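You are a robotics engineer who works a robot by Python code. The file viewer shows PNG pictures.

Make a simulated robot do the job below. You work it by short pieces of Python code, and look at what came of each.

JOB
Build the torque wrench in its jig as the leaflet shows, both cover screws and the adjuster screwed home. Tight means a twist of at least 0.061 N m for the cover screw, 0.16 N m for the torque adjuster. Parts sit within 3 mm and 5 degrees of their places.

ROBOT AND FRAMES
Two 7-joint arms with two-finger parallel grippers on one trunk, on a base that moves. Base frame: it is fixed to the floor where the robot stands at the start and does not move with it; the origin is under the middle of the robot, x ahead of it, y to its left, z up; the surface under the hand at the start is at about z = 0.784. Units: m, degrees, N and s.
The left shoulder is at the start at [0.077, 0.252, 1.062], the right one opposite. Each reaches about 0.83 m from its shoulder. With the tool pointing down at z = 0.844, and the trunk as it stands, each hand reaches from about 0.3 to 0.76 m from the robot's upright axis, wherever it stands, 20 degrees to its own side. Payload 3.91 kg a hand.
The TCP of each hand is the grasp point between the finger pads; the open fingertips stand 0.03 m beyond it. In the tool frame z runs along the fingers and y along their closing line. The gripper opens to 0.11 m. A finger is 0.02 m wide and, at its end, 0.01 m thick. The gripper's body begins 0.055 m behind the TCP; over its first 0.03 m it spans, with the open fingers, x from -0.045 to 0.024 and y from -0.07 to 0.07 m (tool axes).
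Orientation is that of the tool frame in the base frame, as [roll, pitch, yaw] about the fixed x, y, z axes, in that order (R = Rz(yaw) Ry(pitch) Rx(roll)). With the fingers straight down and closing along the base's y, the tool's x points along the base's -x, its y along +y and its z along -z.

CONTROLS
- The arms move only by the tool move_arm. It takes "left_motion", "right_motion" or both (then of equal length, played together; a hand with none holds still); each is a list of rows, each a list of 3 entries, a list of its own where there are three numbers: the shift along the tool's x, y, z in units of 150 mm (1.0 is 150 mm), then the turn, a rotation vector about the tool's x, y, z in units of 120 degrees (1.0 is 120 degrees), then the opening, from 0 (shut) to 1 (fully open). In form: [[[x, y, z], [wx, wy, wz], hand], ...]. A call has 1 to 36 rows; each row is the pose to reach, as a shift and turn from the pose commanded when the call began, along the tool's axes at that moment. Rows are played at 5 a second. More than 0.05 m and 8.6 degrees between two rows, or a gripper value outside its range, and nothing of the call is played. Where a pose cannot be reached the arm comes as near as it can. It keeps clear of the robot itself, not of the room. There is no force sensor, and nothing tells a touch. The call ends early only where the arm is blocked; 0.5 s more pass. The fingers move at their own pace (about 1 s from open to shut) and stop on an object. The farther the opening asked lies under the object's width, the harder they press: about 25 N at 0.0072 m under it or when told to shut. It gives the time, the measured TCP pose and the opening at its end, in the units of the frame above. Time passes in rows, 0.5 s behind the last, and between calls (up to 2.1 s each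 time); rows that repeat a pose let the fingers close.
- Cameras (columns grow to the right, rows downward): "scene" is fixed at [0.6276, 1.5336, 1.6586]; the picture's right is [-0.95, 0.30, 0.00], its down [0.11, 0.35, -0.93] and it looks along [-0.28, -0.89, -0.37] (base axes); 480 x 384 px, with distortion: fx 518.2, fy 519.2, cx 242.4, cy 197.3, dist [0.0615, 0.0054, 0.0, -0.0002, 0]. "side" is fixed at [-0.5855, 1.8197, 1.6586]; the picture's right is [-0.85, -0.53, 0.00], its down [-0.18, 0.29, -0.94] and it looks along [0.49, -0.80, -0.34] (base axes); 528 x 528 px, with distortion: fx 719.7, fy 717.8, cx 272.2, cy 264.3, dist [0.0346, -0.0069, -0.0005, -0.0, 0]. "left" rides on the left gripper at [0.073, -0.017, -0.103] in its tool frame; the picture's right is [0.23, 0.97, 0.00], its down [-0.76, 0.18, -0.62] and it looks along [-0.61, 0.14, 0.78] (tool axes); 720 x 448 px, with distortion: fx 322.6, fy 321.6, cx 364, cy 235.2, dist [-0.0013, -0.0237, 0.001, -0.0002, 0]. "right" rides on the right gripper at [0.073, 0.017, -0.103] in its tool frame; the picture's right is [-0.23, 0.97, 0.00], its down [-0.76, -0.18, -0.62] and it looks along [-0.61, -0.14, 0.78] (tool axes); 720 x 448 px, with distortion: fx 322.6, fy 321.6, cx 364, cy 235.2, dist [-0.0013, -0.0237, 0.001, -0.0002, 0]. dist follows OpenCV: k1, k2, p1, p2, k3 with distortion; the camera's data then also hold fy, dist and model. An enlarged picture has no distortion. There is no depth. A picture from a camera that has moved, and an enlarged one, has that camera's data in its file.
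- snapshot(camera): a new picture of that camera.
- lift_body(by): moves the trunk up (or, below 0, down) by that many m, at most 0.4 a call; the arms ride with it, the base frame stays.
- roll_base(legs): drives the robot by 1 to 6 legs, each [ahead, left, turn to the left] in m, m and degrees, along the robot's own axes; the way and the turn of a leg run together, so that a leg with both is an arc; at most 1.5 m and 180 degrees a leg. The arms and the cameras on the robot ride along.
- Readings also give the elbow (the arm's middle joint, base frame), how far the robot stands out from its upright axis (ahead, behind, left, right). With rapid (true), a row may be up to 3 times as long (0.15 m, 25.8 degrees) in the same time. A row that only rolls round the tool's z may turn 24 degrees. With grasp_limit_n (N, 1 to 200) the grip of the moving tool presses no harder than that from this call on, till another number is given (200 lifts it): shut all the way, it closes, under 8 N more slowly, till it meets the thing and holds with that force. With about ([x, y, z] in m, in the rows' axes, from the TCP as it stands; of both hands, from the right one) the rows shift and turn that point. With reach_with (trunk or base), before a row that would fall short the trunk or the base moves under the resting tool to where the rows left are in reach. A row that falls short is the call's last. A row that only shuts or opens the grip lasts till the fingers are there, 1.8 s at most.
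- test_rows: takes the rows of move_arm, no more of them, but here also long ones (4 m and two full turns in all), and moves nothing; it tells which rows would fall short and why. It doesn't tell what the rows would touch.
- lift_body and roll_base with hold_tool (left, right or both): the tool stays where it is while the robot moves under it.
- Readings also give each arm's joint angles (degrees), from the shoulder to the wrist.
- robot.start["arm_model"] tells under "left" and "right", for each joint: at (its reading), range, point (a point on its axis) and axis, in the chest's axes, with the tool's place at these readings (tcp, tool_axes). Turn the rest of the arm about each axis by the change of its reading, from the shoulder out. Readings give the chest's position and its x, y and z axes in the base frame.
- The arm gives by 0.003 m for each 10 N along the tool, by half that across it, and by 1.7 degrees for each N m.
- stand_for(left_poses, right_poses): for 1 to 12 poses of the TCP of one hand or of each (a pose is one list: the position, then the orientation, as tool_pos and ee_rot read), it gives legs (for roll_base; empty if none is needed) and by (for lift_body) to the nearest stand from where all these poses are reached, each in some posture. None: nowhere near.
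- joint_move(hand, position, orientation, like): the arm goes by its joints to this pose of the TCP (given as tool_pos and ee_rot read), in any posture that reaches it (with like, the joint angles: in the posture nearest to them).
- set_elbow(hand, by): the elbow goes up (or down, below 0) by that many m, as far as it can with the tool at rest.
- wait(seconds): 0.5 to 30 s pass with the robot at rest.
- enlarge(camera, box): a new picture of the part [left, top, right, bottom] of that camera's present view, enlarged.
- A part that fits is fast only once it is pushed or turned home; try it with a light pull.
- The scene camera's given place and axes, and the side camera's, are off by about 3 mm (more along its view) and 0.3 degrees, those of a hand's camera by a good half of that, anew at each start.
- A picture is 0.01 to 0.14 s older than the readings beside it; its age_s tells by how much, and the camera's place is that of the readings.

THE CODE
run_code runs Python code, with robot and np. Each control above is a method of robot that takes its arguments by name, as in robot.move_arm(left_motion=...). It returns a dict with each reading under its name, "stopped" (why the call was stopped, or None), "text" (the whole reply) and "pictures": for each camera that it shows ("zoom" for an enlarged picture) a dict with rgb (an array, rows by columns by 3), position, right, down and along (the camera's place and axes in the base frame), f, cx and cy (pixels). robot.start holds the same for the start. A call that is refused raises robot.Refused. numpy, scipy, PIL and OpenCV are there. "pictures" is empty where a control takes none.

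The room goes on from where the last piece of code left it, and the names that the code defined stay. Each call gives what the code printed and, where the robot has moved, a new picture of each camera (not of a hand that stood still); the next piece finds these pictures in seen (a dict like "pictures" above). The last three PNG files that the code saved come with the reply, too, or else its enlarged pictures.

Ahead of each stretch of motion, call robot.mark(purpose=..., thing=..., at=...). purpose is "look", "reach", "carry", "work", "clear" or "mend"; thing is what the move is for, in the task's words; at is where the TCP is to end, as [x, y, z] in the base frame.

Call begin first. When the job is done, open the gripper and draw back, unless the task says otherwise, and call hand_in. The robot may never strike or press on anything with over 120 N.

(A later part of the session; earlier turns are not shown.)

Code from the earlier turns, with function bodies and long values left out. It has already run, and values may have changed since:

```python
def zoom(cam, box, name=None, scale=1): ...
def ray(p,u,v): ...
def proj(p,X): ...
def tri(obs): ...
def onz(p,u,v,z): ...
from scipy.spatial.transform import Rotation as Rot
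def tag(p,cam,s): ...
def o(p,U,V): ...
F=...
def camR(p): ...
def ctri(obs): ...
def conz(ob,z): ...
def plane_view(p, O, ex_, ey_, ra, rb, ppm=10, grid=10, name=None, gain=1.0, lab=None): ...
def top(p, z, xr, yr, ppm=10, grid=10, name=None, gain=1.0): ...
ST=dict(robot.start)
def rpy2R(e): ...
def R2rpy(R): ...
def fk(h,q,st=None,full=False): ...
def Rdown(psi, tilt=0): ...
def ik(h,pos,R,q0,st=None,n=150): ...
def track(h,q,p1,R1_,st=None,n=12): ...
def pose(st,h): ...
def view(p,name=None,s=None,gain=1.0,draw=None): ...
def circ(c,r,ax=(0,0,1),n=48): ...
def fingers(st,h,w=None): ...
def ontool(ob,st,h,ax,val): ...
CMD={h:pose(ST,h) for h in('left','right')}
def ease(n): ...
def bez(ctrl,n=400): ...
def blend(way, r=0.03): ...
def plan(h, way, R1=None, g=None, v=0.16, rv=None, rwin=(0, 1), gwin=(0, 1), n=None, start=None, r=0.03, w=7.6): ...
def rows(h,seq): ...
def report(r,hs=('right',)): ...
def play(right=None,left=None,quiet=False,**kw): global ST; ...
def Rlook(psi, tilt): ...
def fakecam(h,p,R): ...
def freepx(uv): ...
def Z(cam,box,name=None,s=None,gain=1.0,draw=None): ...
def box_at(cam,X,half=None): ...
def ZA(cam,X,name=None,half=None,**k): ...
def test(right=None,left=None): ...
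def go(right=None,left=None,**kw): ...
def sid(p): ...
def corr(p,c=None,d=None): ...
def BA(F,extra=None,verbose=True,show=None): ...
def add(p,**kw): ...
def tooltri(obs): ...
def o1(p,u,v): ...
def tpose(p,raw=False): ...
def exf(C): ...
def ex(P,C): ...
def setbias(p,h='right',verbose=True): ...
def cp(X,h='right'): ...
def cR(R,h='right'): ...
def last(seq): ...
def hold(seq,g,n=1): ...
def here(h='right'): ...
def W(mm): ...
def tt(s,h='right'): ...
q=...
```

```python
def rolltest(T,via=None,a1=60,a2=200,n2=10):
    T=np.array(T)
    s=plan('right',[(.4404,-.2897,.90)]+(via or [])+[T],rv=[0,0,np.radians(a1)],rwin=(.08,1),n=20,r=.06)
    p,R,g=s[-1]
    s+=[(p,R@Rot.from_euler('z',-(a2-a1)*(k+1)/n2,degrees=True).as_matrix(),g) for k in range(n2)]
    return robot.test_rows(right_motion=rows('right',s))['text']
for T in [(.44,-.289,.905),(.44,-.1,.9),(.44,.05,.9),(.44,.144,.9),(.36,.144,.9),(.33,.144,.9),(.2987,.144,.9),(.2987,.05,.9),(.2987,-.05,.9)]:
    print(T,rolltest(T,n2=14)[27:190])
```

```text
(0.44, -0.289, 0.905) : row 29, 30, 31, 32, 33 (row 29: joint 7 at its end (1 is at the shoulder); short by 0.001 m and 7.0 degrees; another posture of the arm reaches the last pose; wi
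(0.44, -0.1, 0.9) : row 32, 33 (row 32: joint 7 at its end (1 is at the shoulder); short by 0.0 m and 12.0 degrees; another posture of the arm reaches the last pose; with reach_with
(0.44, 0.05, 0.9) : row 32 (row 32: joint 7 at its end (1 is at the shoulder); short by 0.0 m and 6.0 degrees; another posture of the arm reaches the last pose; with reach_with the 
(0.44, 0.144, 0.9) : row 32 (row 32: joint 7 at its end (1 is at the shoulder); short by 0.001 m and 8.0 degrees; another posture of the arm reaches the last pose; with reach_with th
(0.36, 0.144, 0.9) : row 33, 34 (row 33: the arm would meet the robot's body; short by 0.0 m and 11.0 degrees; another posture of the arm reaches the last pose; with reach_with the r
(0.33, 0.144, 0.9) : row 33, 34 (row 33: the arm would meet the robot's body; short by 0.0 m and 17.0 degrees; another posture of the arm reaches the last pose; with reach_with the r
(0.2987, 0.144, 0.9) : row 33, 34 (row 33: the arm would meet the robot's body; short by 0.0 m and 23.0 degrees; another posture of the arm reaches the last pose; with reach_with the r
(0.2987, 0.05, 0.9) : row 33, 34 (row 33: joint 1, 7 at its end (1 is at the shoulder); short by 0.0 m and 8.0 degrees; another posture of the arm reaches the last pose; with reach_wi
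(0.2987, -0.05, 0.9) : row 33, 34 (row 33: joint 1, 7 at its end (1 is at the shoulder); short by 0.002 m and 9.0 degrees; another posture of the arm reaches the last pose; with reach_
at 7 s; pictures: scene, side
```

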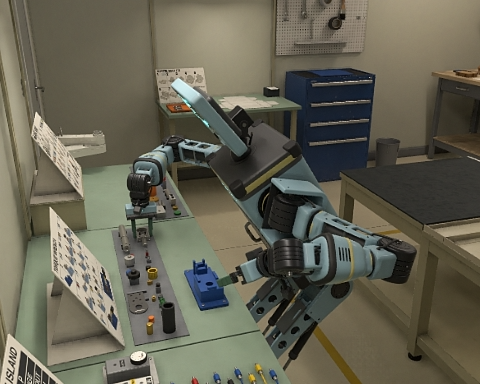

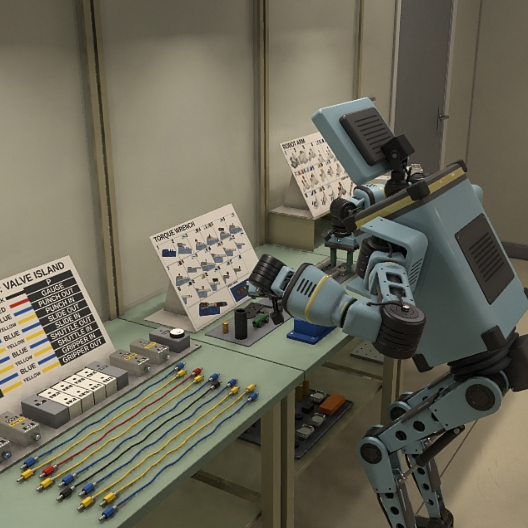

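```python
def headpath(via,aa,z=.886,n1=22,n2=8):
    T=np.array([.2987,.144,z])
    s=plan('right',[cp((.4404,-.2897,.905)),cp(via)],rv=[0,0,np.radians(aa)],rwin=(.08,1),n=n1,r=.06)
    return s,T
for via,aa in [((.40,.12,.905),155),((.36,.144,.9),160),((.36,.144,.9),140),((.36,.18,.9),160),((.33,.144,.89),160),((.38,.10,.89),150),((.33,.19,.89),160)]:
  for extra in (0,3,6):
    s,T=headpath(via,aa)
    s+=plan('right',[cp(T)],rv=[0,0,np.radians(181.45-aa)],start=s[-1],n=7)
    s+=plan('right',[cp(T-[0,0,.018])],rv=[0,0,np.radians(extra)],start=s[-1],n=3)
    s+=plan('right',[cp(T+[0,0,.02])],start=s[-1],n=3)
    print(via,aa,extra,tt(s)[:120])
```

```text
(0.4, 0.12, 0.905) 155 0 : row 28, 29, 30, 31, 32, 33, 34, 35 (row 28: the arm would meet the robot's body; short by 0.001 m and 30.0 degrees; an
(0.4, 0.12, 0.905) 155 3 : row 28, 29, 30, 31, 32, 33, 34, 35 (row 28: the arm would meet the robot's body; short by 0.001 m and 30.0 degrees; an
(0.4, 0.12, 0.905) 155 6 : row 28, 29, 30, 31, 32, 33, 34, 35 (row 28: the arm would meet the robot's body; short by 0.001 m and 30.0 degrees; an
(0.36, 0.144, 0.9) 160 0 : row 28, 29, 30, 31, 32, 33, 34, 35 (row 28: the arm would meet the robot's body; short by 0.001 m and 31.0 degrees; an
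(0.36, 0.144, 0.9) 160 3 : row 28, 29, 30, 31, 32, 33, 34, 35 (row 28: the arm would meet the robot's body; short by 0.001 m and 31.0 degrees; an
(0.36, 0.144, 0.9) 160 6 : row 28, 29, 30, 31, 32, 33, 34, 35 (row 28: the arm would meet the robot's body; short by 0.001 m and 31.0 degrees; an
(0.36, 0.144, 0.9) 140 0 : row 29, 30, 31, 32, 33, 34, 35 (row 29: the arm would meet the robot's body; short by 0.0 m and 31.0 degrees; another 
(0.36, 0.144, 0.9) 140 3 : row 29, 30, 31, 32, 33, 34, 35 (row 29: the arm would meet the robot's body; short by 0.0 m and 31.0 degrees; another 
(0.36, 0.144, 0.9) 140 6 : row 29, 30, 31, 32, 33, 34, 35 (row 29: the arm would meet the robot's body; short by 0.0 m and 31.0 degrees; another 
(0.36, 0.18, 0.9) 160 0 : row 21, 22, 23, 24, 28, 29, 30, 31, 32, 33, 34, 35 (row 21: the arm would meet the robot's body; short by 0.01 m and 3
(0.36, 0.18, 0.9) 160 3 : row 21, 22, 23, 24, 28, 29, 30, 31, 32, 33, 34, 35 (row 21: the arm would meet the robot's body; short by 0.01 m and 3
(0.36, 0.18, 0.9) 160 6 : row 21, 22, 23, 24, 28, 29, 30, 31, 32, 33, 34, 35 (row 21: the arm would meet the robot's body; short by 0.01 m and 3
(0.33, 0.144, 0.89) 160 0 : row 28, 29, 30, 31, 32, 33, 34, 35 (row 28: joint 6, 7 at its end (1 is at the shoulder); short by 0.003 m and 28.0 de
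(0.33, 0.144, 0.89) 160 3 : row 28, 29, 30, 31, 32, 33, 34, 35 (row 28: joint 6, 7 at its end (1 is at the shoulder); short by 0.003 m and 28.0 de
(0.33, 0.144, 0.89) 160 6 : row 28, 29, 30, 31, 32, 33, 34, 35 (row 28: joint 6, 7 at its end (1 is at the shoulder); short by 0.003 m and 28.0 de
(0.38, 0.1, 0.89) 150 0 : row 29, 30, 31, 32, 33, 34, 35 (row 29: the arm would meet the robot's body; short by 0.0 m and 31.0 degrees; another 
(0.38, 0.1, 0.89) 150 3 : row 29, 30, 31, 32, 33, 34, 35 (row 29: the arm would meet the robot's body; short by 0.0 m and 31.0 degrees; another 
(0.38, 0.1, 0.89) 150 6 : row 29, 30, 31, 32, 33, 34, 35 (row 29: the arm would meet the robot's body; short by 0.0 m and 31.0 degrees; another 
(0.33, 0.19, 0.89) 160 0 : row 21, 22, 23, 24, 25, 28, 29, 30, 31, 32, 33, 34, 35 (row 21: the arm would meet the robot's body; short by 0.021 m 
(0.33, 0.19, 0.89) 160 3 : row 21, 22, 23, 24, 25, 28, 29, 30, 31, 32, 33, 34, 35 (row 21: the arm would meet the robot's body; short by 0.021 m 
(0.33, 0.19, 0.89) 160 6 : row 21, 22, 23, 24, 25, 28, 29, 30, 31, 32, 33, 34, 35 (row 21: the arm would meet the robot's body; short by 0.021 m
at 7 s; pictures: scene, side
```

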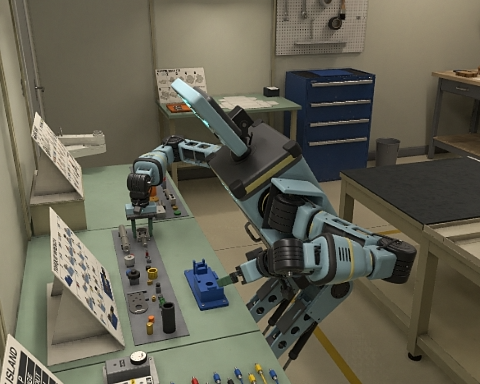

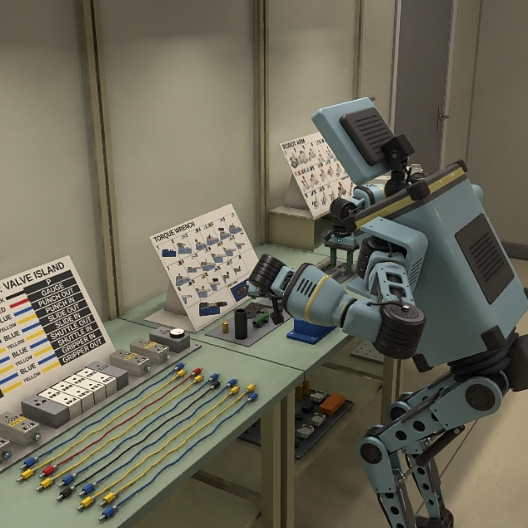

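```python
for dx,dy in [(-.03,.17),(-.02,.15),(-.03,.13),(0,.17)]:
  for extra in (0,4,8):
    T=np.array([.2987-dx,.144-dy,.886])
    s=plan('right',[cp((.4404,-.2897,.91))],n=3)
    s+=plan('right',[cp(T+[.03,-.02,.025]),cp(T)],rv=[0,0,np.radians(181.45)],start=s[-1],n=27,r=.05)
    s+=plan('right',[cp(T-[0,0,.018])],rv=[0,0,np.radians(extra)],start=s[-1],n=3)
    s+=plan('right',[cp(T+[0,0,.02])],start=s[-1],n=3)
    print(dx,dy,extra,tt(s)[:140])
```

```text
-0.03 0.17 0 : row 30, 31, 32, 33, 34, 35, 36 (row 30: joint 1, 7 at its end (1 is at the shoulder); short by 0.003 m and 9.0 degrees; another posture of
-0.03 0.17 4 : row 30, 31, 32, 33, 34, 35, 36 (row 30: joint 1, 7 at its end (1 is at the shoulder); short by 0.003 m and 9.0 degrees; another posture of
-0.03 0.17 8 : row 30, 31, 32, 33, 34, 35 (row 30: joint 1, 7 at its end (1 is at the shoulder); short by 0.003 m and 9.0 degrees; another posture of the
-0.02 0.15 0 : row 30, 31, 32, 33, 34, 35, 36 (row 30: joint 1, 7 at its end (1 is at the shoulder); short by 0.001 m and 12.0 degrees; another posture o
-0.02 0.15 4 : row 30, 31, 32, 33, 34, 35, 36 (row 30: joint 1, 7 at its end (1 is at the shoulder); short by 0.001 m and 12.0 degrees; another posture o
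-0.02 0.15 8 : row 30, 31, 32, 33, 34, 35, 36 (row 30: joint 1, 7 at its end (1 is at the shoulder); short by 0.001 m and 12.0 degrees; another posture o
-0.03 0.13 0 : row 30, 31, 32, 33, 34, 35, 36 (row 30: joint 1, 7 at its end (1 is at the shoulder); short by 0.002 m and 8.0 degrees; another posture of
-0.03 0.13 4 : row 30, 31, 32, 33, 34, 35, 36 (row 30: joint 1, 7 at its end (1 is at the shoulder); short by 0.002 m and 8.0 degrees; another posture of
-0.03 0.13 8 : row 30, 31, 32 (row 30: joint 1, 7 at its end (1 is at the shoulder); short by 0.002 m and 8.0 degrees; another posture of the arm reaches
0 0.17 0 : row 30, 31, 32, 33, 34, 35, 36 (row 30: joint 1, 7 at its end (1 is at the shoulder); short by 0.001 m and 18.0 degrees; another posture o
0 0.17 4 : row 30, 31, 32, 33, 34, 35, 36 (row 30: joint 1, 7 at its end (1 is at the shoulder); short by 0.001 m and 18.0 degrees; another posture o
0 0.17 8 : row 30, 31, 32, 33, 34, 35, 36 (row 30: joint 1, 7 at its end (1 is at the shoulder); short by 0.001 m and 18.0 degrees; another posture o
at 7 s; pictures: scene, side
```

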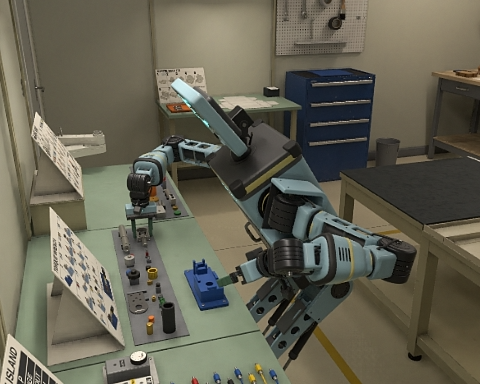

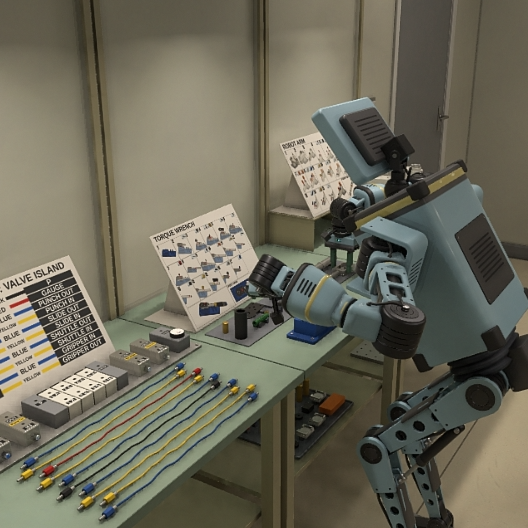

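```python
robot.mark(purpose='carry',thing='ratchet head',at=[.2987,.144,.869])
r=go(plan('right',[cp((.4404,-.2897,.915))],v=.12))
K3=Z('right',[260,60,500,260],'a.png')
b0=np.array(ST['robot x, y, heading'])
r=robot.roll_base(legs=[[-.03,.17,0]])
print(r['text'])
ST={k:v for k,v in r.items() if k!='pictures'}
b1=np.array(ST['robot x, y, heading']);print(b0,b1)
D=Rot.from_euler('z',b1[2]-b0[2],degrees=True).as_matrix()
for h in CMD:
    CMD[h]=(np.r_[b1[:2],0]+D@(CMD[h][0]-np.r_[b0[:2],0]),D@CMD[h][1])
report(r,('right','left'))
```

```text
right t 8.7 pos [ 441.6 -289.4  914.2] err [1.01 1.26 1.11] roterr [ 0.19  0.03 -0.11] w 47.7 q [133  63 -95 121 -84  92 -30] stopped None
clock: 11.2
left_tool_pos: [0.2371, 0.5901, 0.9901]
left_ee_rot: [179.6, 54.9, 113.8]
left_gripper_width: 0.1097
left_joint angles: [134.7, 126.8, -88.4, 127.9, 140.3, -78.2, -64.0]
left_elbow: [-0.1249, 0.7085, 1.0263]
right_tool_pos: [0.4126, -0.1191, 0.9139]
right_ee_rot: [179.9, 0.2, 88.5]
right_gripper_width: 0.0477
right_joint angles: [132.7, 62.8, -94.6, 120.9, -83.7, 91.7, -30.4]
right_elbow: [0.2233, -0.3637, 1.0896]
trunk travel left (down, up): [-0.325, 0.189]
robot x, y, heading: [-0.0293, 0.172, 0.0]
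stands out: [0.498, 0.311, 0.64, 0.602]
chest position: [0.0303, 0.1703, 1.0724]
chest axes: [[0.8456, 0.0011, -0.5338], [-0.0015, 1.0, -0.0003], [0.5338, 0.0011, 0.8456]]
[-0.002  -0.0001 -0.    ] [-0.0293  0.172   0.    ]
right t 11.2 pos [ 412.6 -119.1  913.9] err [-0.69 -0.54  0.81] roterr [ 0.19  0.03 -0.01] w 47.7 q [133  63 -95 121 -84  92 -30] stopped None
left t 11.2 pos [237.1 590.1 990.1] err [-5.6 -2.   0.1] roterr [ 0.18 -0.17  0.13] w 109.7 q [135 127 -88 128 140 -78 -64] stopped None
at 11 s; pictures: scene, right, left, side, a.png
```

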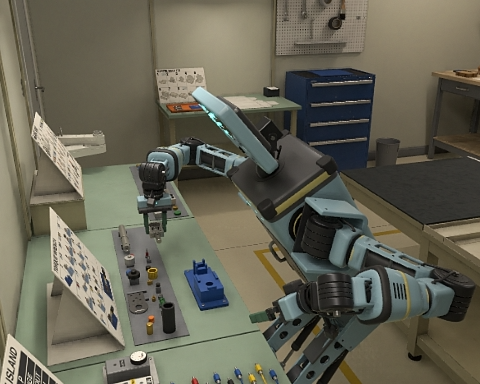

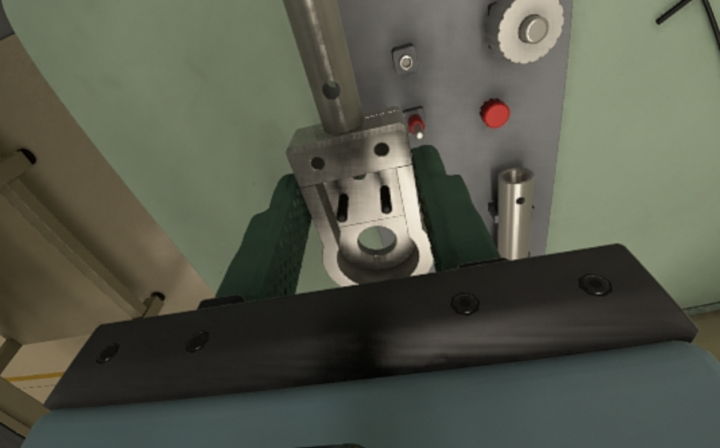

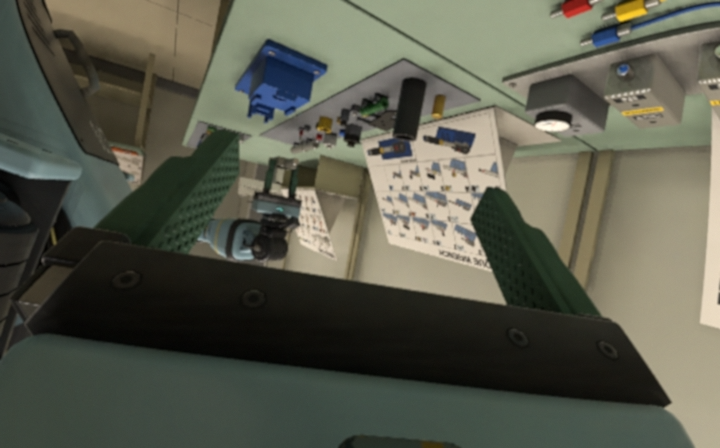

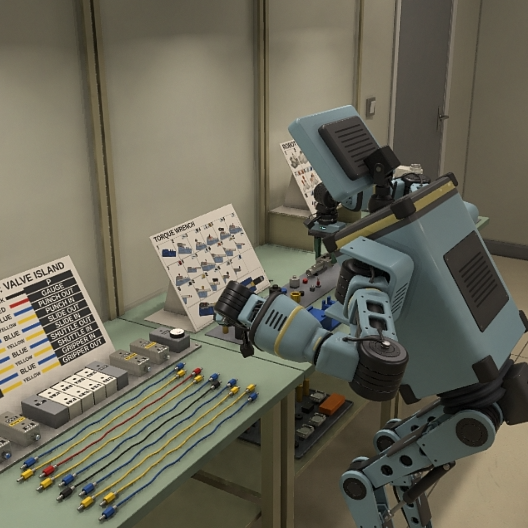

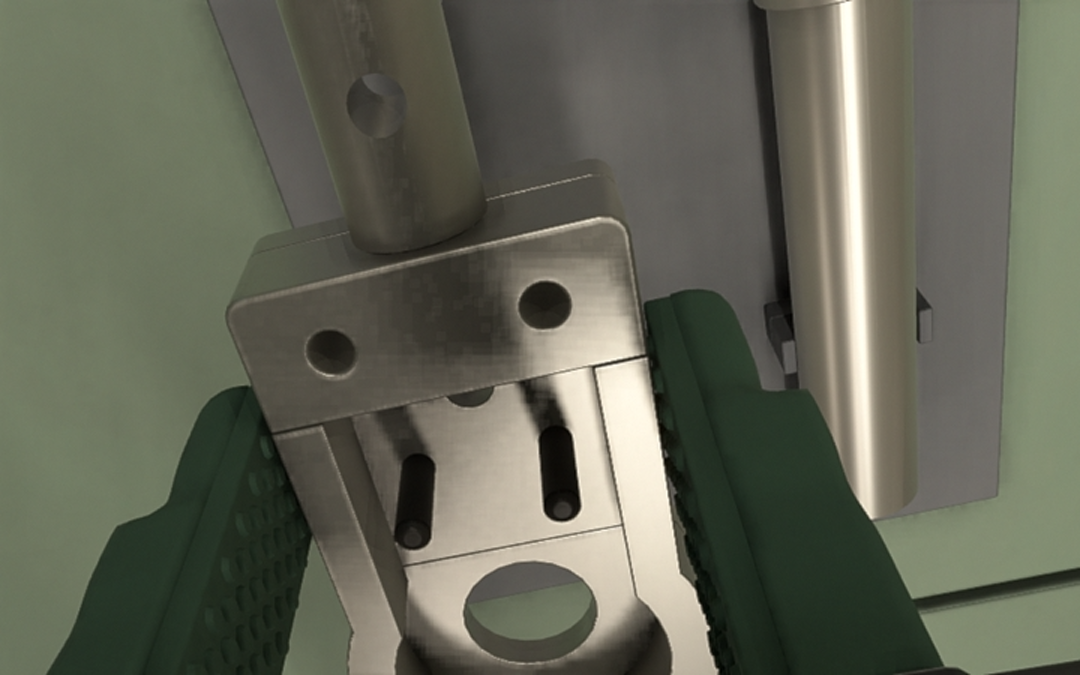

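```python
M1=Z('right',[375,0,595,140],'a.png');M2=Z('left',[220,30,340,125],'b.png');M3=Z('right',[450,150,570,225])
t,R=tpose(M1,True);print((t-CMD['right'][0])*1000,R2rpy(R))
T=np.array([.2987,.144,.886])
for a in (150,160,170,175,181.45):
    s=plan('right',[cp(T+[.03,-.02,.025]),cp(T)],rv=[0,0,np.radians(a)],n=27,r=.05);print(a,tt(s)[:140])
q0=np.array(ST['right_joint angles'])
for j1 in (110,120,130,140,150,160):
    q=np.array([j1,15,-90,120,-85,85,-150.])
    q,e=ik('right',T+[0,0,.03],Rdown(270),q);print(q.round(),e,fk('right',q,None,True)[2][3])
```

```text
[-2.6251 -0.2059  1.7229] [179.7877   0.0581  88.5732]
150 OK
160 OK
170 OK
175 OK
181.45 : row 27 (row 27: joint 1, 7 at its end (1 is at the shoulder); short by 0.002 m and 9.0 degrees; another posture of the arm reaches the las
[ 124.   18.  -83.  127.  -84.   95. -160.] 1.2539583653854228e-07 [ 0.3735 -0.154   1.0772]
[ 128.   18.  -86.  127.  -82.   91. -161.] 1.1337865615371564e-06 [ 0.3718 -0.1556  1.0947]
[ 131.   18.  -89.  127.  -81.   88. -161.] 3.476167027746762e-07 [ 0.3695 -0.1563  1.1117]
[ 134.   18.  -92.  127.  -80.   85. -162.] 2.2948644189614562e-06 [ 0.3664 -0.1562  1.1284]
[ 137.   18.  -94.  127.  -78.   82. -162.] 4.959449376471262e-08 [ 0.3628 -0.1554  1.1446]
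[ 141.   18.  -97.  127.  -77.   78. -163.] 5.231674165029382e-06 [ 0.3586 -0.1538  1.1606]
at 11 s; pictures: scene, side, a.png, b.png
```

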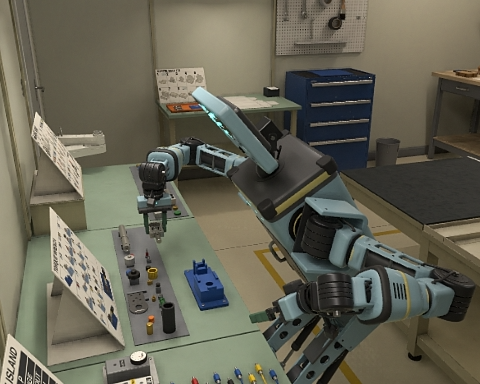

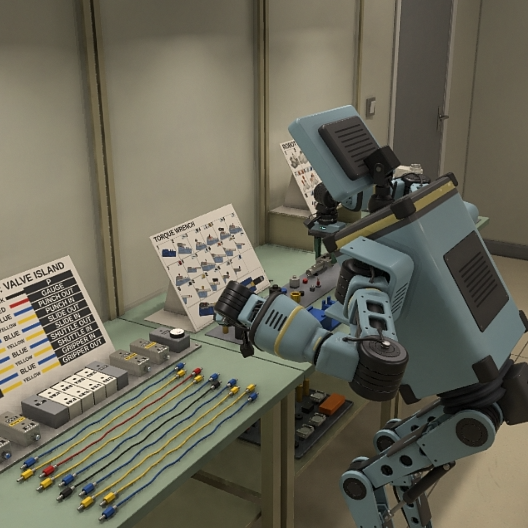

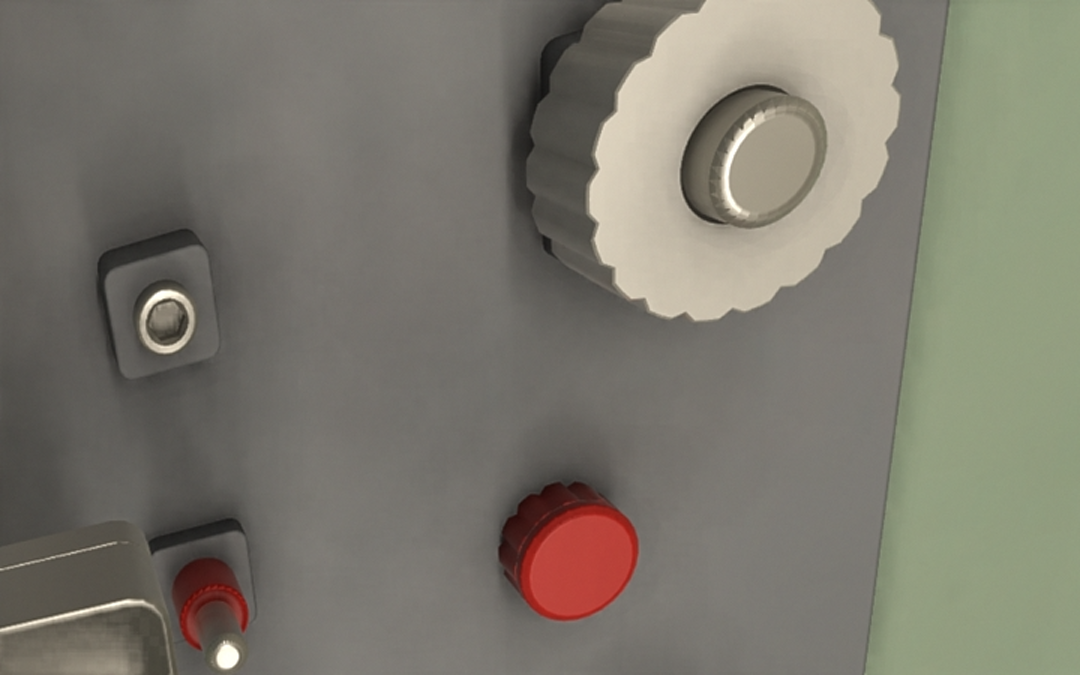

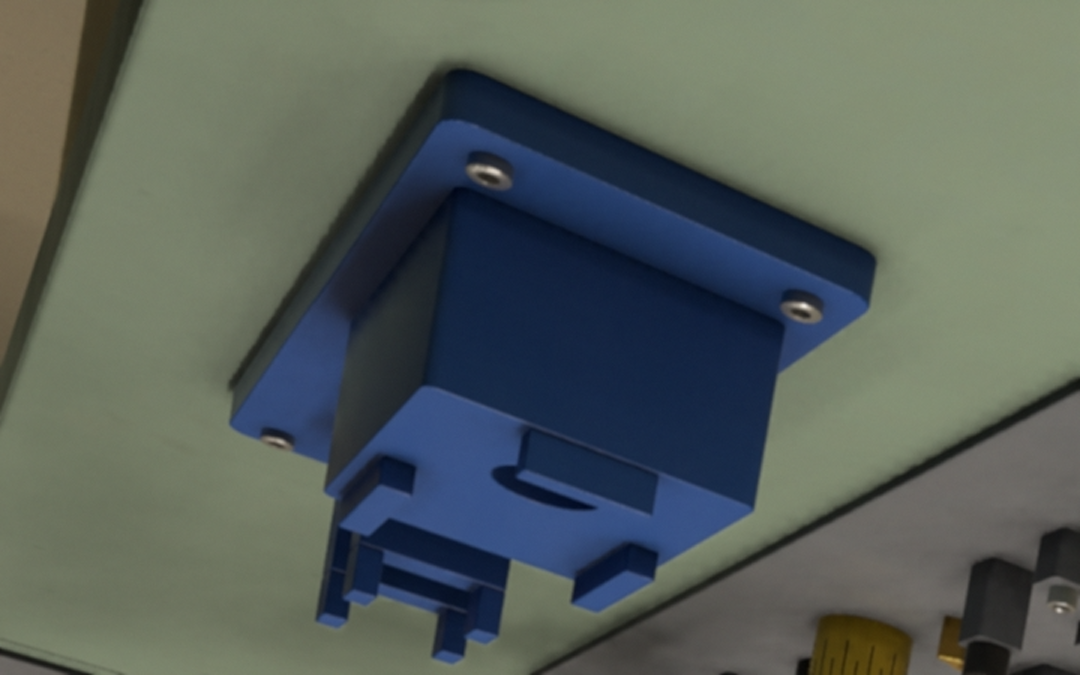

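```python
add(M1,screw1=(166,321),sel=(228,655),knob=(579,561),adj=(773,163))
add(M2,j_b1=(489,175),j_b2=(802,311),j_b4=(277,443),r_end_a=(517,473),rn_a=(410,495))
Th=np.array([.2987,.144,.905])
qT,e=ik('right',Th,Rdown(270),np.array([115,15,-85,120,-85,90,-150.]));print(qT.round(1))
for a in np.linspace(0,1,11):
    p,R=fk('right',q0+(qT-q0)*a)
    pts=np.array([[.08,0,.04],[-.068,0,.04],[0,.035,.04],[0,-.035,.04]])@R.T+p
    print(p.round(3),R[:,2].round(2),pts[:,2].min().round(3))
```

```text
[ 121.9   17.6  -83.1  127.1  -86.2   95.6 -160.2]
[ 0.412 -0.12   0.914] [ 0. -0. -1.] 0.873
[ 0.411 -0.091  0.913] [ 0.   -0.02 -1.  ] 0.872
[ 0.408 -0.063  0.912] [ 0.   -0.03 -1.  ] 0.87
[ 0.402 -0.034  0.91 ] [ 0.   -0.03 -1.  ] 0.868
[ 0.394 -0.006  0.909] [ 0.   -0.04 -1.  ] 0.867
[0.383 0.022 0.907] [ 0.01 -0.04 -1.  ] 0.866
[0.37  0.048 0.906] [ 0.01 -0.04 -1.  ] 0.865
[0.355 0.074 0.905] [ 0.01 -0.03 -1.  ] 0.864
[0.338 0.099 0.904] [ 0.01 -0.02 -1.  ] 0.863
[0.319 0.122 0.904] [ 0.   -0.01 -1.  ] 0.864
[0.299 0.144 0.905] [ 0.  0. -1.] 0.865
at 11 s; pictures: none, as the robot has not moved
```

```python
def jmove(h,pos,R,like):
    global ST
    r=robot.joint_move(hand=h,position=[float(a) for a in pos],orientation=[float(a) for a in R2rpy(R)],like=[float(a) for a in like])
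    ST={k:v for k,v in r.items() if k!='pictures'};CMD[h]=(np.array(pos,float),R);report(r,(h,));return r
r=jmove('right',Th,Rdown(270),qT)
print(r['text'])
N1=Z('right',[230,0,530,270],'a.png');N2=ZA('scene',(.2987,.15,.86),'b.png');N3=Z('left',[220,50,340,140],'c.png')
t,R=tpose(N1,True);print((t-CMD['right'][0])*1000,R2rpy(R))
```

```text
right t 14.8 pos [297.9 144.9 904.9] err [-0.8  0.9 -0.1] roterr [0.3 0.1 0. ] w 47.7 q [ 121   18  -82  127  -87   96 -160] stopped None
clock: 14.8
left_tool_pos: [0.237, 0.5899, 0.9902]
left_ee_rot: [179.6, 54.9, 113.8]
left_gripper_width: 0.1097
left_joint angles: [134.7, 126.8, -88.2, 127.9, 140.3, -78.2, -64.0]
left_elbow: [-0.1249, 0.7085, 1.0263]
right_tool_pos: [0.2979, 0.1449, 0.9049]
right_ee_rot: [179.9, 0.3, -90.0]
right_gripper_width: 0.0477
right_joint angles: [121.1, 17.7, -82.4, 127.3, -86.6, 96.2, -160.1]
right_elbow: [0.3733, -0.154, 1.061]
trunk travel left (down, up): [-0.325, 0.189]
robot x, y, heading: [-0.0293, 0.1722, 0.0]
stands out: [0.466, 0.312, 0.639, 0.391]
chest position: [0.0298, 0.1704, 1.0721]
chest axes: [[0.8452, 0.0014, -0.5344], [-0.0015, 1.0, 0.0001], [0.5344, 0.0007, 0.8452]]
[-1.604  -0.101   0.1152] [-179.9507    0.0004  -90.0057]
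at 15 s; pictures: scene, right, side, a.png, b.png, c.png
```

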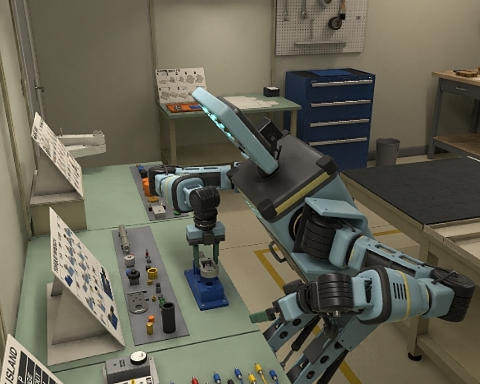

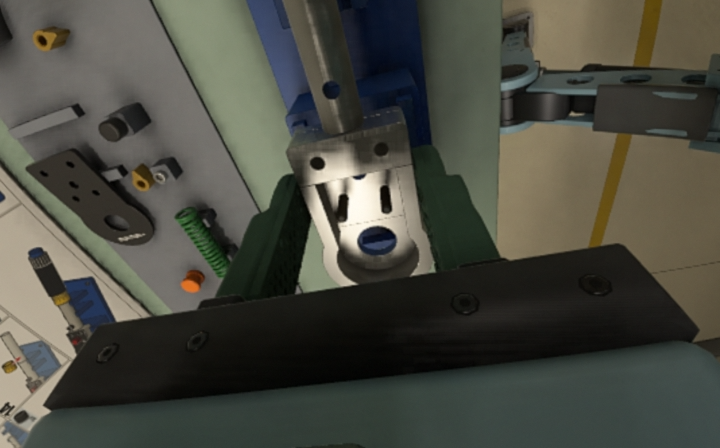

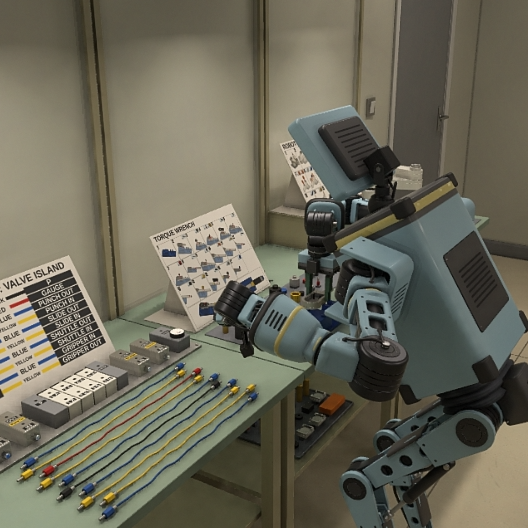

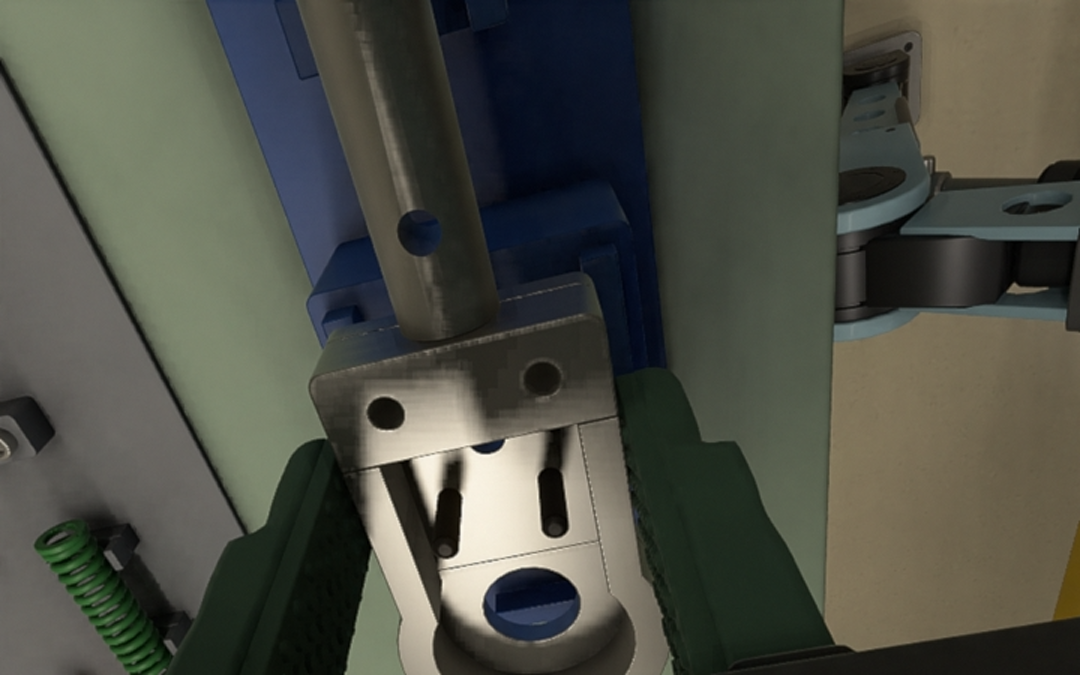

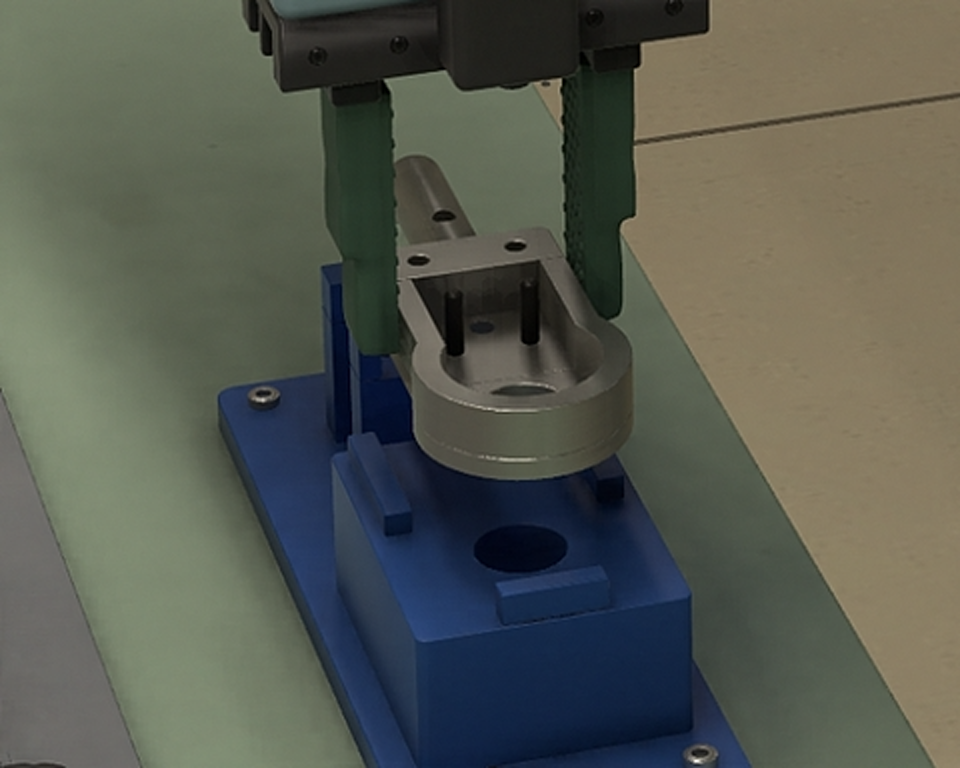

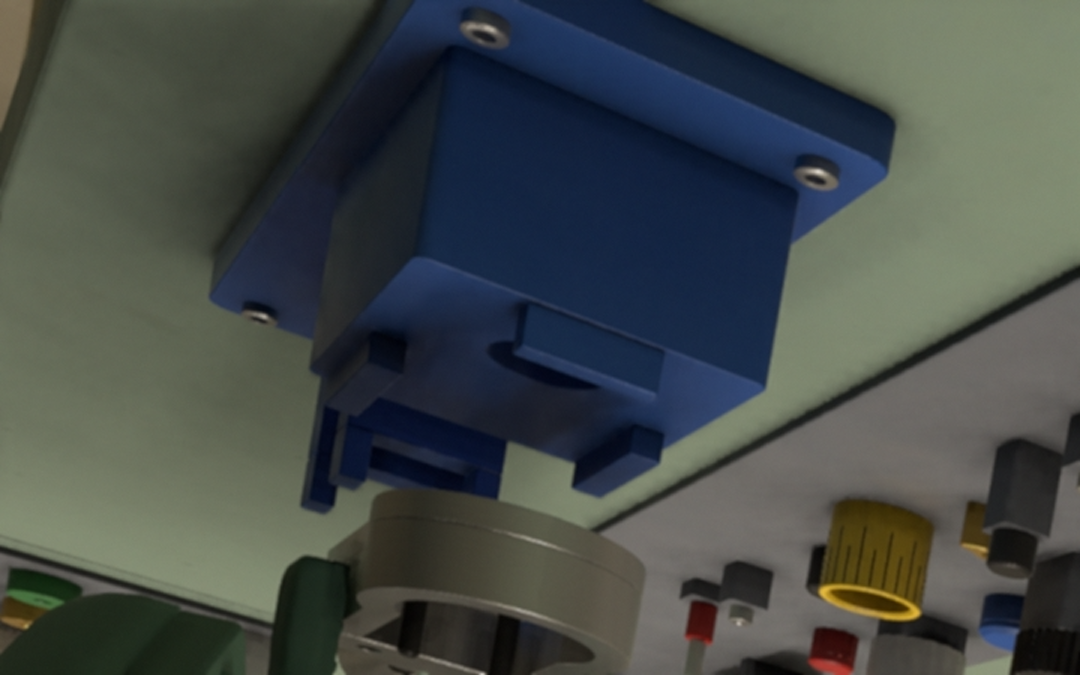

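```python
N4=Z('right',[20,110,220,250],'a.png',gain=1.4);N5=Z('right',[0,0,160,100],'b.png',gain=1.3);N6=Z('right',[255,0,455,150],'c.png',gain=2)
```

```text
at 15 s; pictures: a.png, b.png, c.png
```

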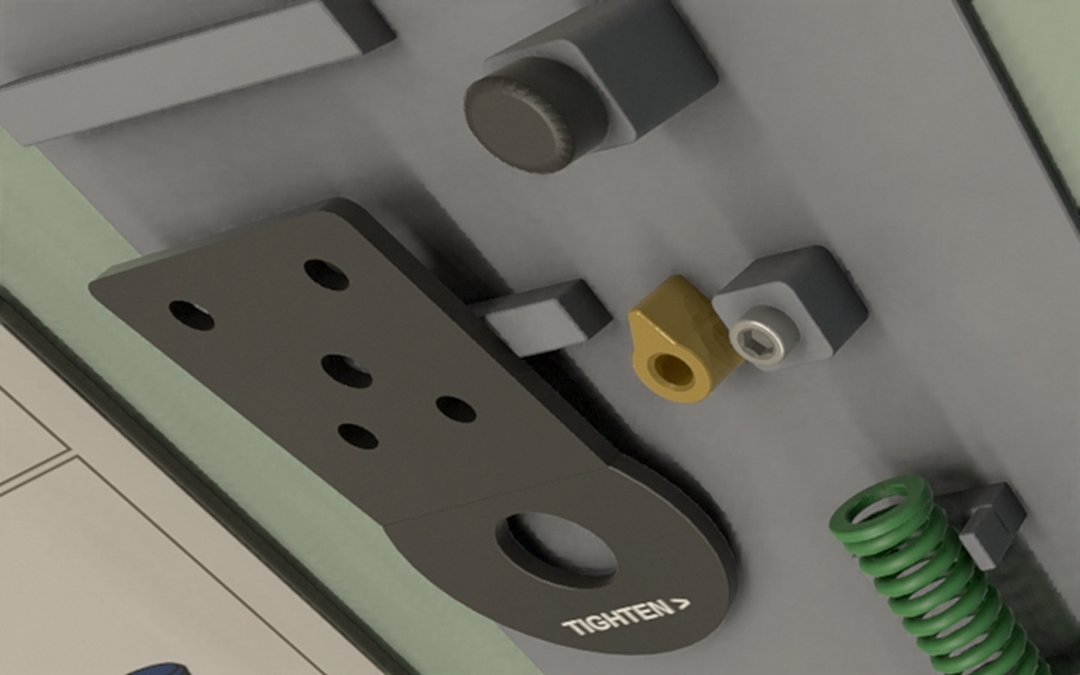

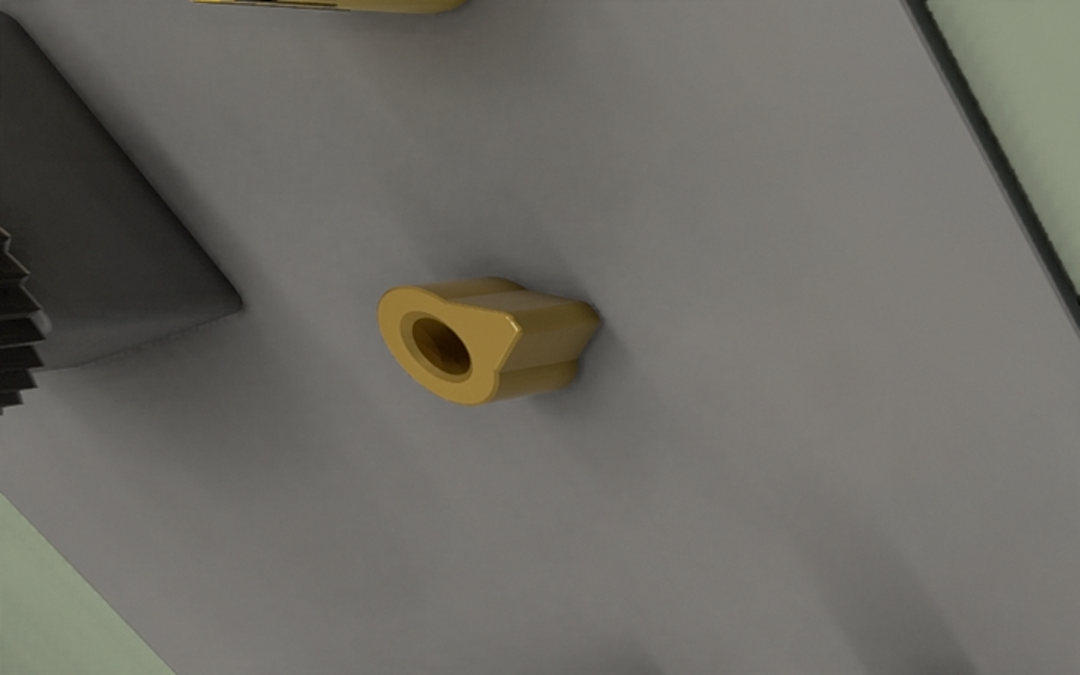

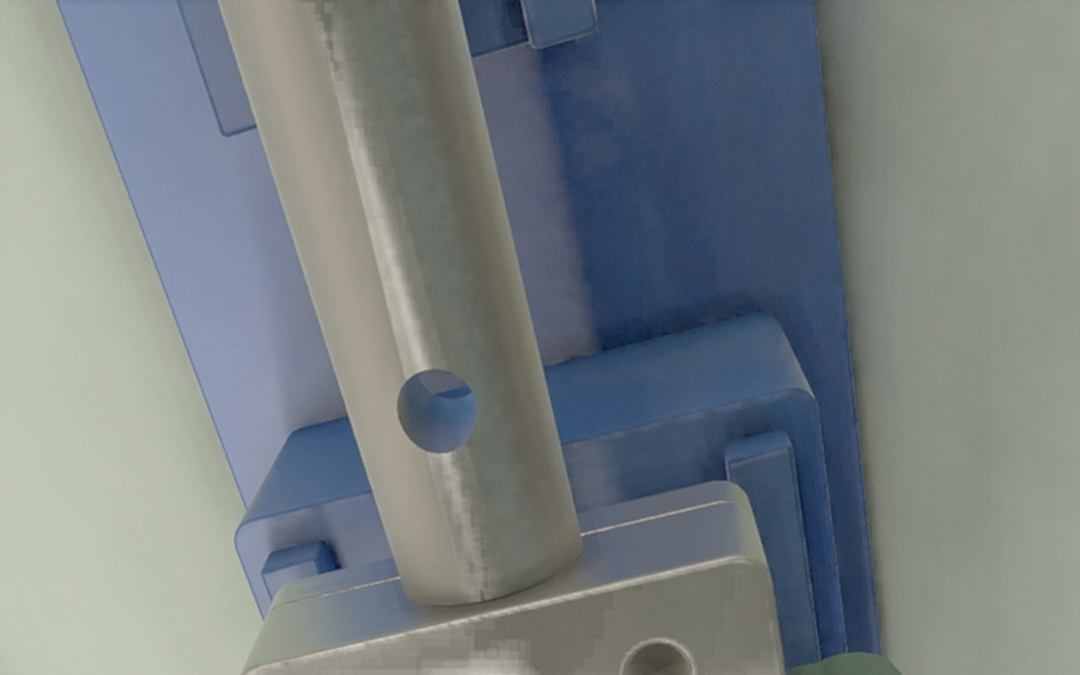

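```python
add(N4,cov_s1=(326,275),cov_s2=(192,315),cov_sel=(347,371),cov_p1=(456,409),cov_p2=(358,436),cov_big=(557,550),pawl2=(671,370),screw2=(757,344),pin=(513,124))
add(N5,pawl1=(436,346));add(N6,rf_b=(316,561))
add(N3,j_b1=(486,32),j_b2=(817,177),j_b4=(260,317),r_end_a=(513,350),rn_a=(401,374))
add(N2,j_hole=(520,547),j_b3=(263,394),j_b1=(700,753))
# the held head, seen by the hand and the scene camera
add(N1,g_s1=(385,413),g_s2=(542,377),g_pin1=(446,549),g_pin2=(556,527),g_tang=(420,233),g_floor=(531,603))
add(N2,g_s1=(418,260),g_s2=(515,245),g_pin1=(453,291),g_pin2=(528,280),g_tang=(443,216))
P=BA(F,ex)
setbias(N1)
```

```text
left [-0.8   0.66  2.56] [ 0.085 -0.198 -0.001]
right [2.06 0.25 4.81] [-0.07  -0.05  -0.154]
scene [-0.57 -2.95 -3.81] [ 0.161  0.253 -0.025]
side [ 1.76 -3.23  0.34] [-0.111 -0.091  0.023]
left [0.171 0.697 0.991] [-0.11 -0.02 -0.25] [-0.006  0.014 -0.013]
left [0.171 0.698 0.991] [-0.17  0.02 -0.15] [ 0.007  0.004 -0.011]
left [0.2   0.528 0.99 ] [ 0.69  0.01 -0.14] [ 0.006 -0.126  0.054]
left [0.207 0.29  1.138] [-0.03 -0.88  0.8 ] [-0.056  0.001 -0.013]
left [0.253 0.15  1.208] [ 0.15  0.44 -0.18] [-0.036  0.057  0.03 ]
right [0.28  0.071 1.008] [0.26 0.53 0.08] [ 0.035 -0.057  0.004]
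right [ 0.326 -0.149  1.218] [-0.43 -0.03 -0.  ] [0.017 0.069 0.021]
right [ 0.38  -0.177  1.124] [-0.08 -0.2   0.03] [-0.017  0.005  0.013]
right [ 0.429 -0.046  1.018] [ 0.35 -0.38 -0.31] [-0.031 -0.016 -0.011]
right [ 0.456 -0.218  0.98 ] [-0.64  0.43  0.  ] [0.003 0.01  0.005]
screw1 [445.6 -94.2 802.7] [0.09, 0.22, 0.26, 0.18]
screw2 [445.6 149.7 802.7] [0.25, 0.13, 0.18, 0.05, 0.08, 0.05, 0.13, 0.21]
pawl1 [466.2  53.8 797.3] [0.21, 0.07, 0.29, 0.36, 0.14, 0.2, 0.18, 0.1, 0.08]
pawl2 [466.7 153.1 797.3] [0.21, 0.13, 0.36, 0.23, 0.21, 0.25, 0.28, 0.24]
pin [445.6 109.5 815.9] [0.47, 0.18, 0.11, 0.15, 0.4, 0.43]
gear [510.4  29.5 831.1] [0.31, 0.49, 0.39, 0.28, 0.29, 0.51]
cov_big [515.8 183.  791.5] [0.1, 0.08, 0.24, 0.21, 0.06, 0.2]
cov_sel [517.5 141.4 797.2] [0.04, 0.07, 0.05, 0.05, 0.13, 0.01, 0.0]
cov_p1 [507.1 151.9 795.8] [0.21, 0.17, 0.07, 0.23, 0.21, 0.06, 0.11]
cov_p2 [527.1 152.7 795.7] [0.18, 0.21, 0.18, 0.08, 0.13, 0.15, 0.18]
cov_s1 [505.1 126.  799.2] [0.22, 0.25, 0.06, 0.18, 0.15, 0.13, 0.07]
cov_s2 [531.2 127.1 799. ] [0.32, 0.22, 0.09, 0.14, 0.23, 0.15]
ring [447.8  11.5 810.3] [0.1, 0.1, 0.04, 0.29, 0.11, 0.27]
puck [455.5 -41.4 797.8] [0.22, 0.24, 0.4, 0.16]
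adj [510.7 -90.9 824.6] [0.21, 0.26, 0.34, 0.3]
knob [ 499.2 -141.9  796.8] [0.33, 0.21, 0.42]
sel [ 445.8 -134.   817.2] [0.13, 0.04, 0.08, 0.11]
roller [489.8 259.2 799.8] [0.19, 0.2, 0.09, 0.29]
plunger [501.6 312.6 815.8] [0.25, 0.13, 0.33]
grip [448.1 313.7 864.3] [0.08, 0.11, 0.11, 0.12]
tubehole [ 509.8 -201.6  815.9] [0.16, 0.35, 0.33, 0.01]
h_s1 [ 427.8 -272.2  804.3] [0.11, 0.03, 0.01, 0.11]
h_s2 [ 453.7 -272.7  804.3] [0.07, 0.06, 0.07, 0.05]
h_pin1 [ 430.1 -298.   808. ] [0.06, 0.19, 0.04, 0.1]
h_pin2 [ 450.1 -298.6  807.7] [0.16, 0.06, 0.04, 0.15]
h_tanghole [ 441.4 -247.6  802.7] [0.17, 0.04, 0.12, 0.05]
j_hole [298.5 183.5 830.6] [0.12, 0.03, 0.16, 0.24, 0.24]
j_b1 [265.5 233.5 793.3] [0.06, 0.17, 0.19, 0.06, 0.2, 0.09]
j_b2 [331.6 233.7 793.3] [0.07, 0.1, 0.17, 0.21, 0.05, 0.02, 0.05]
j_b3 [331.9  20.7 793.3] [0.15, 0.11, 0.09]
matc [398.4 350.1 783.7] [0.21, 0.21]
h_floor [ 439.5 -329.8  788.8] [0.07, 0.05, 0.12]
h_sel [ 440.3 -287.7  789.8] [0.08, 0.08, 0.0]
j_b4 [265.8  20.2 793.3] [0.3, 0.07, 0.03, 0.22]
r_end_a [285.  211.9 838.9] [0.33, 0.36, 0.63, 0.45, 0.22, 0.22]
rn_a [273.6 167.9 837.6] [0.3, 0.09, 0.3, 0.09, 0.1, 0.24]
rf_b [323.4 126.  837.4] [0.04, 0.21, 0.25, 0.16, 0.13]
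g_s1 [310.4 127.1 886.7] [0.04, 0.04]
g_s2 [284.4 126.8 886.7] [0.11, 0.11]
g_pin1 [307.2 152.9 890.5] [0.07, 0.07]
g_pin2 [287.3 152.8 890.3] [0.08, 0.08]
g_tang [297.4 102.4 885. ] [0.17, 0.17]
true [297.35 144.43 905.19] bias [-1.35  0.43  0.19] [ 0.04 -0.11 -0.  ]
at 15 s; pictures: none, as the robot has not moved
```

```python
def rel(d,h='right'): return CMD[h][0]+np.array(d)/1000.
s=plan('right',[rel((1.2,-.7,-18)),rel((1.2,-.7,-38.0))],v=.035,r=.005)
r=go(s)
N7=Z('right',[230,0,530,270],'a.png',gain=1.5);N8=ZA('scene',(.2987,.15,.85),'b.png');N9=Z('left',[220,50,340,140],'c.png')
t,R=tpose(N7,True);print(t*1000,(t-CMD['right'][0])*1000,R2rpy(R))
```

```text
right t 16.5 pos [299.7 143.6 868.3] err [-0.2  0.3  1.3] roterr [ 0.3  0.1 -0.1] w 47.7 q [ 118   18  -86  128  -92   94 -161] stopped None
[300.1299 145.4778 869.7934] [0.2299 2.1778 2.7934] [-179.9179    0.0541  -90.0646]
at 17 s; pictures: scene, right, side, a.png, b.png, c.png
```

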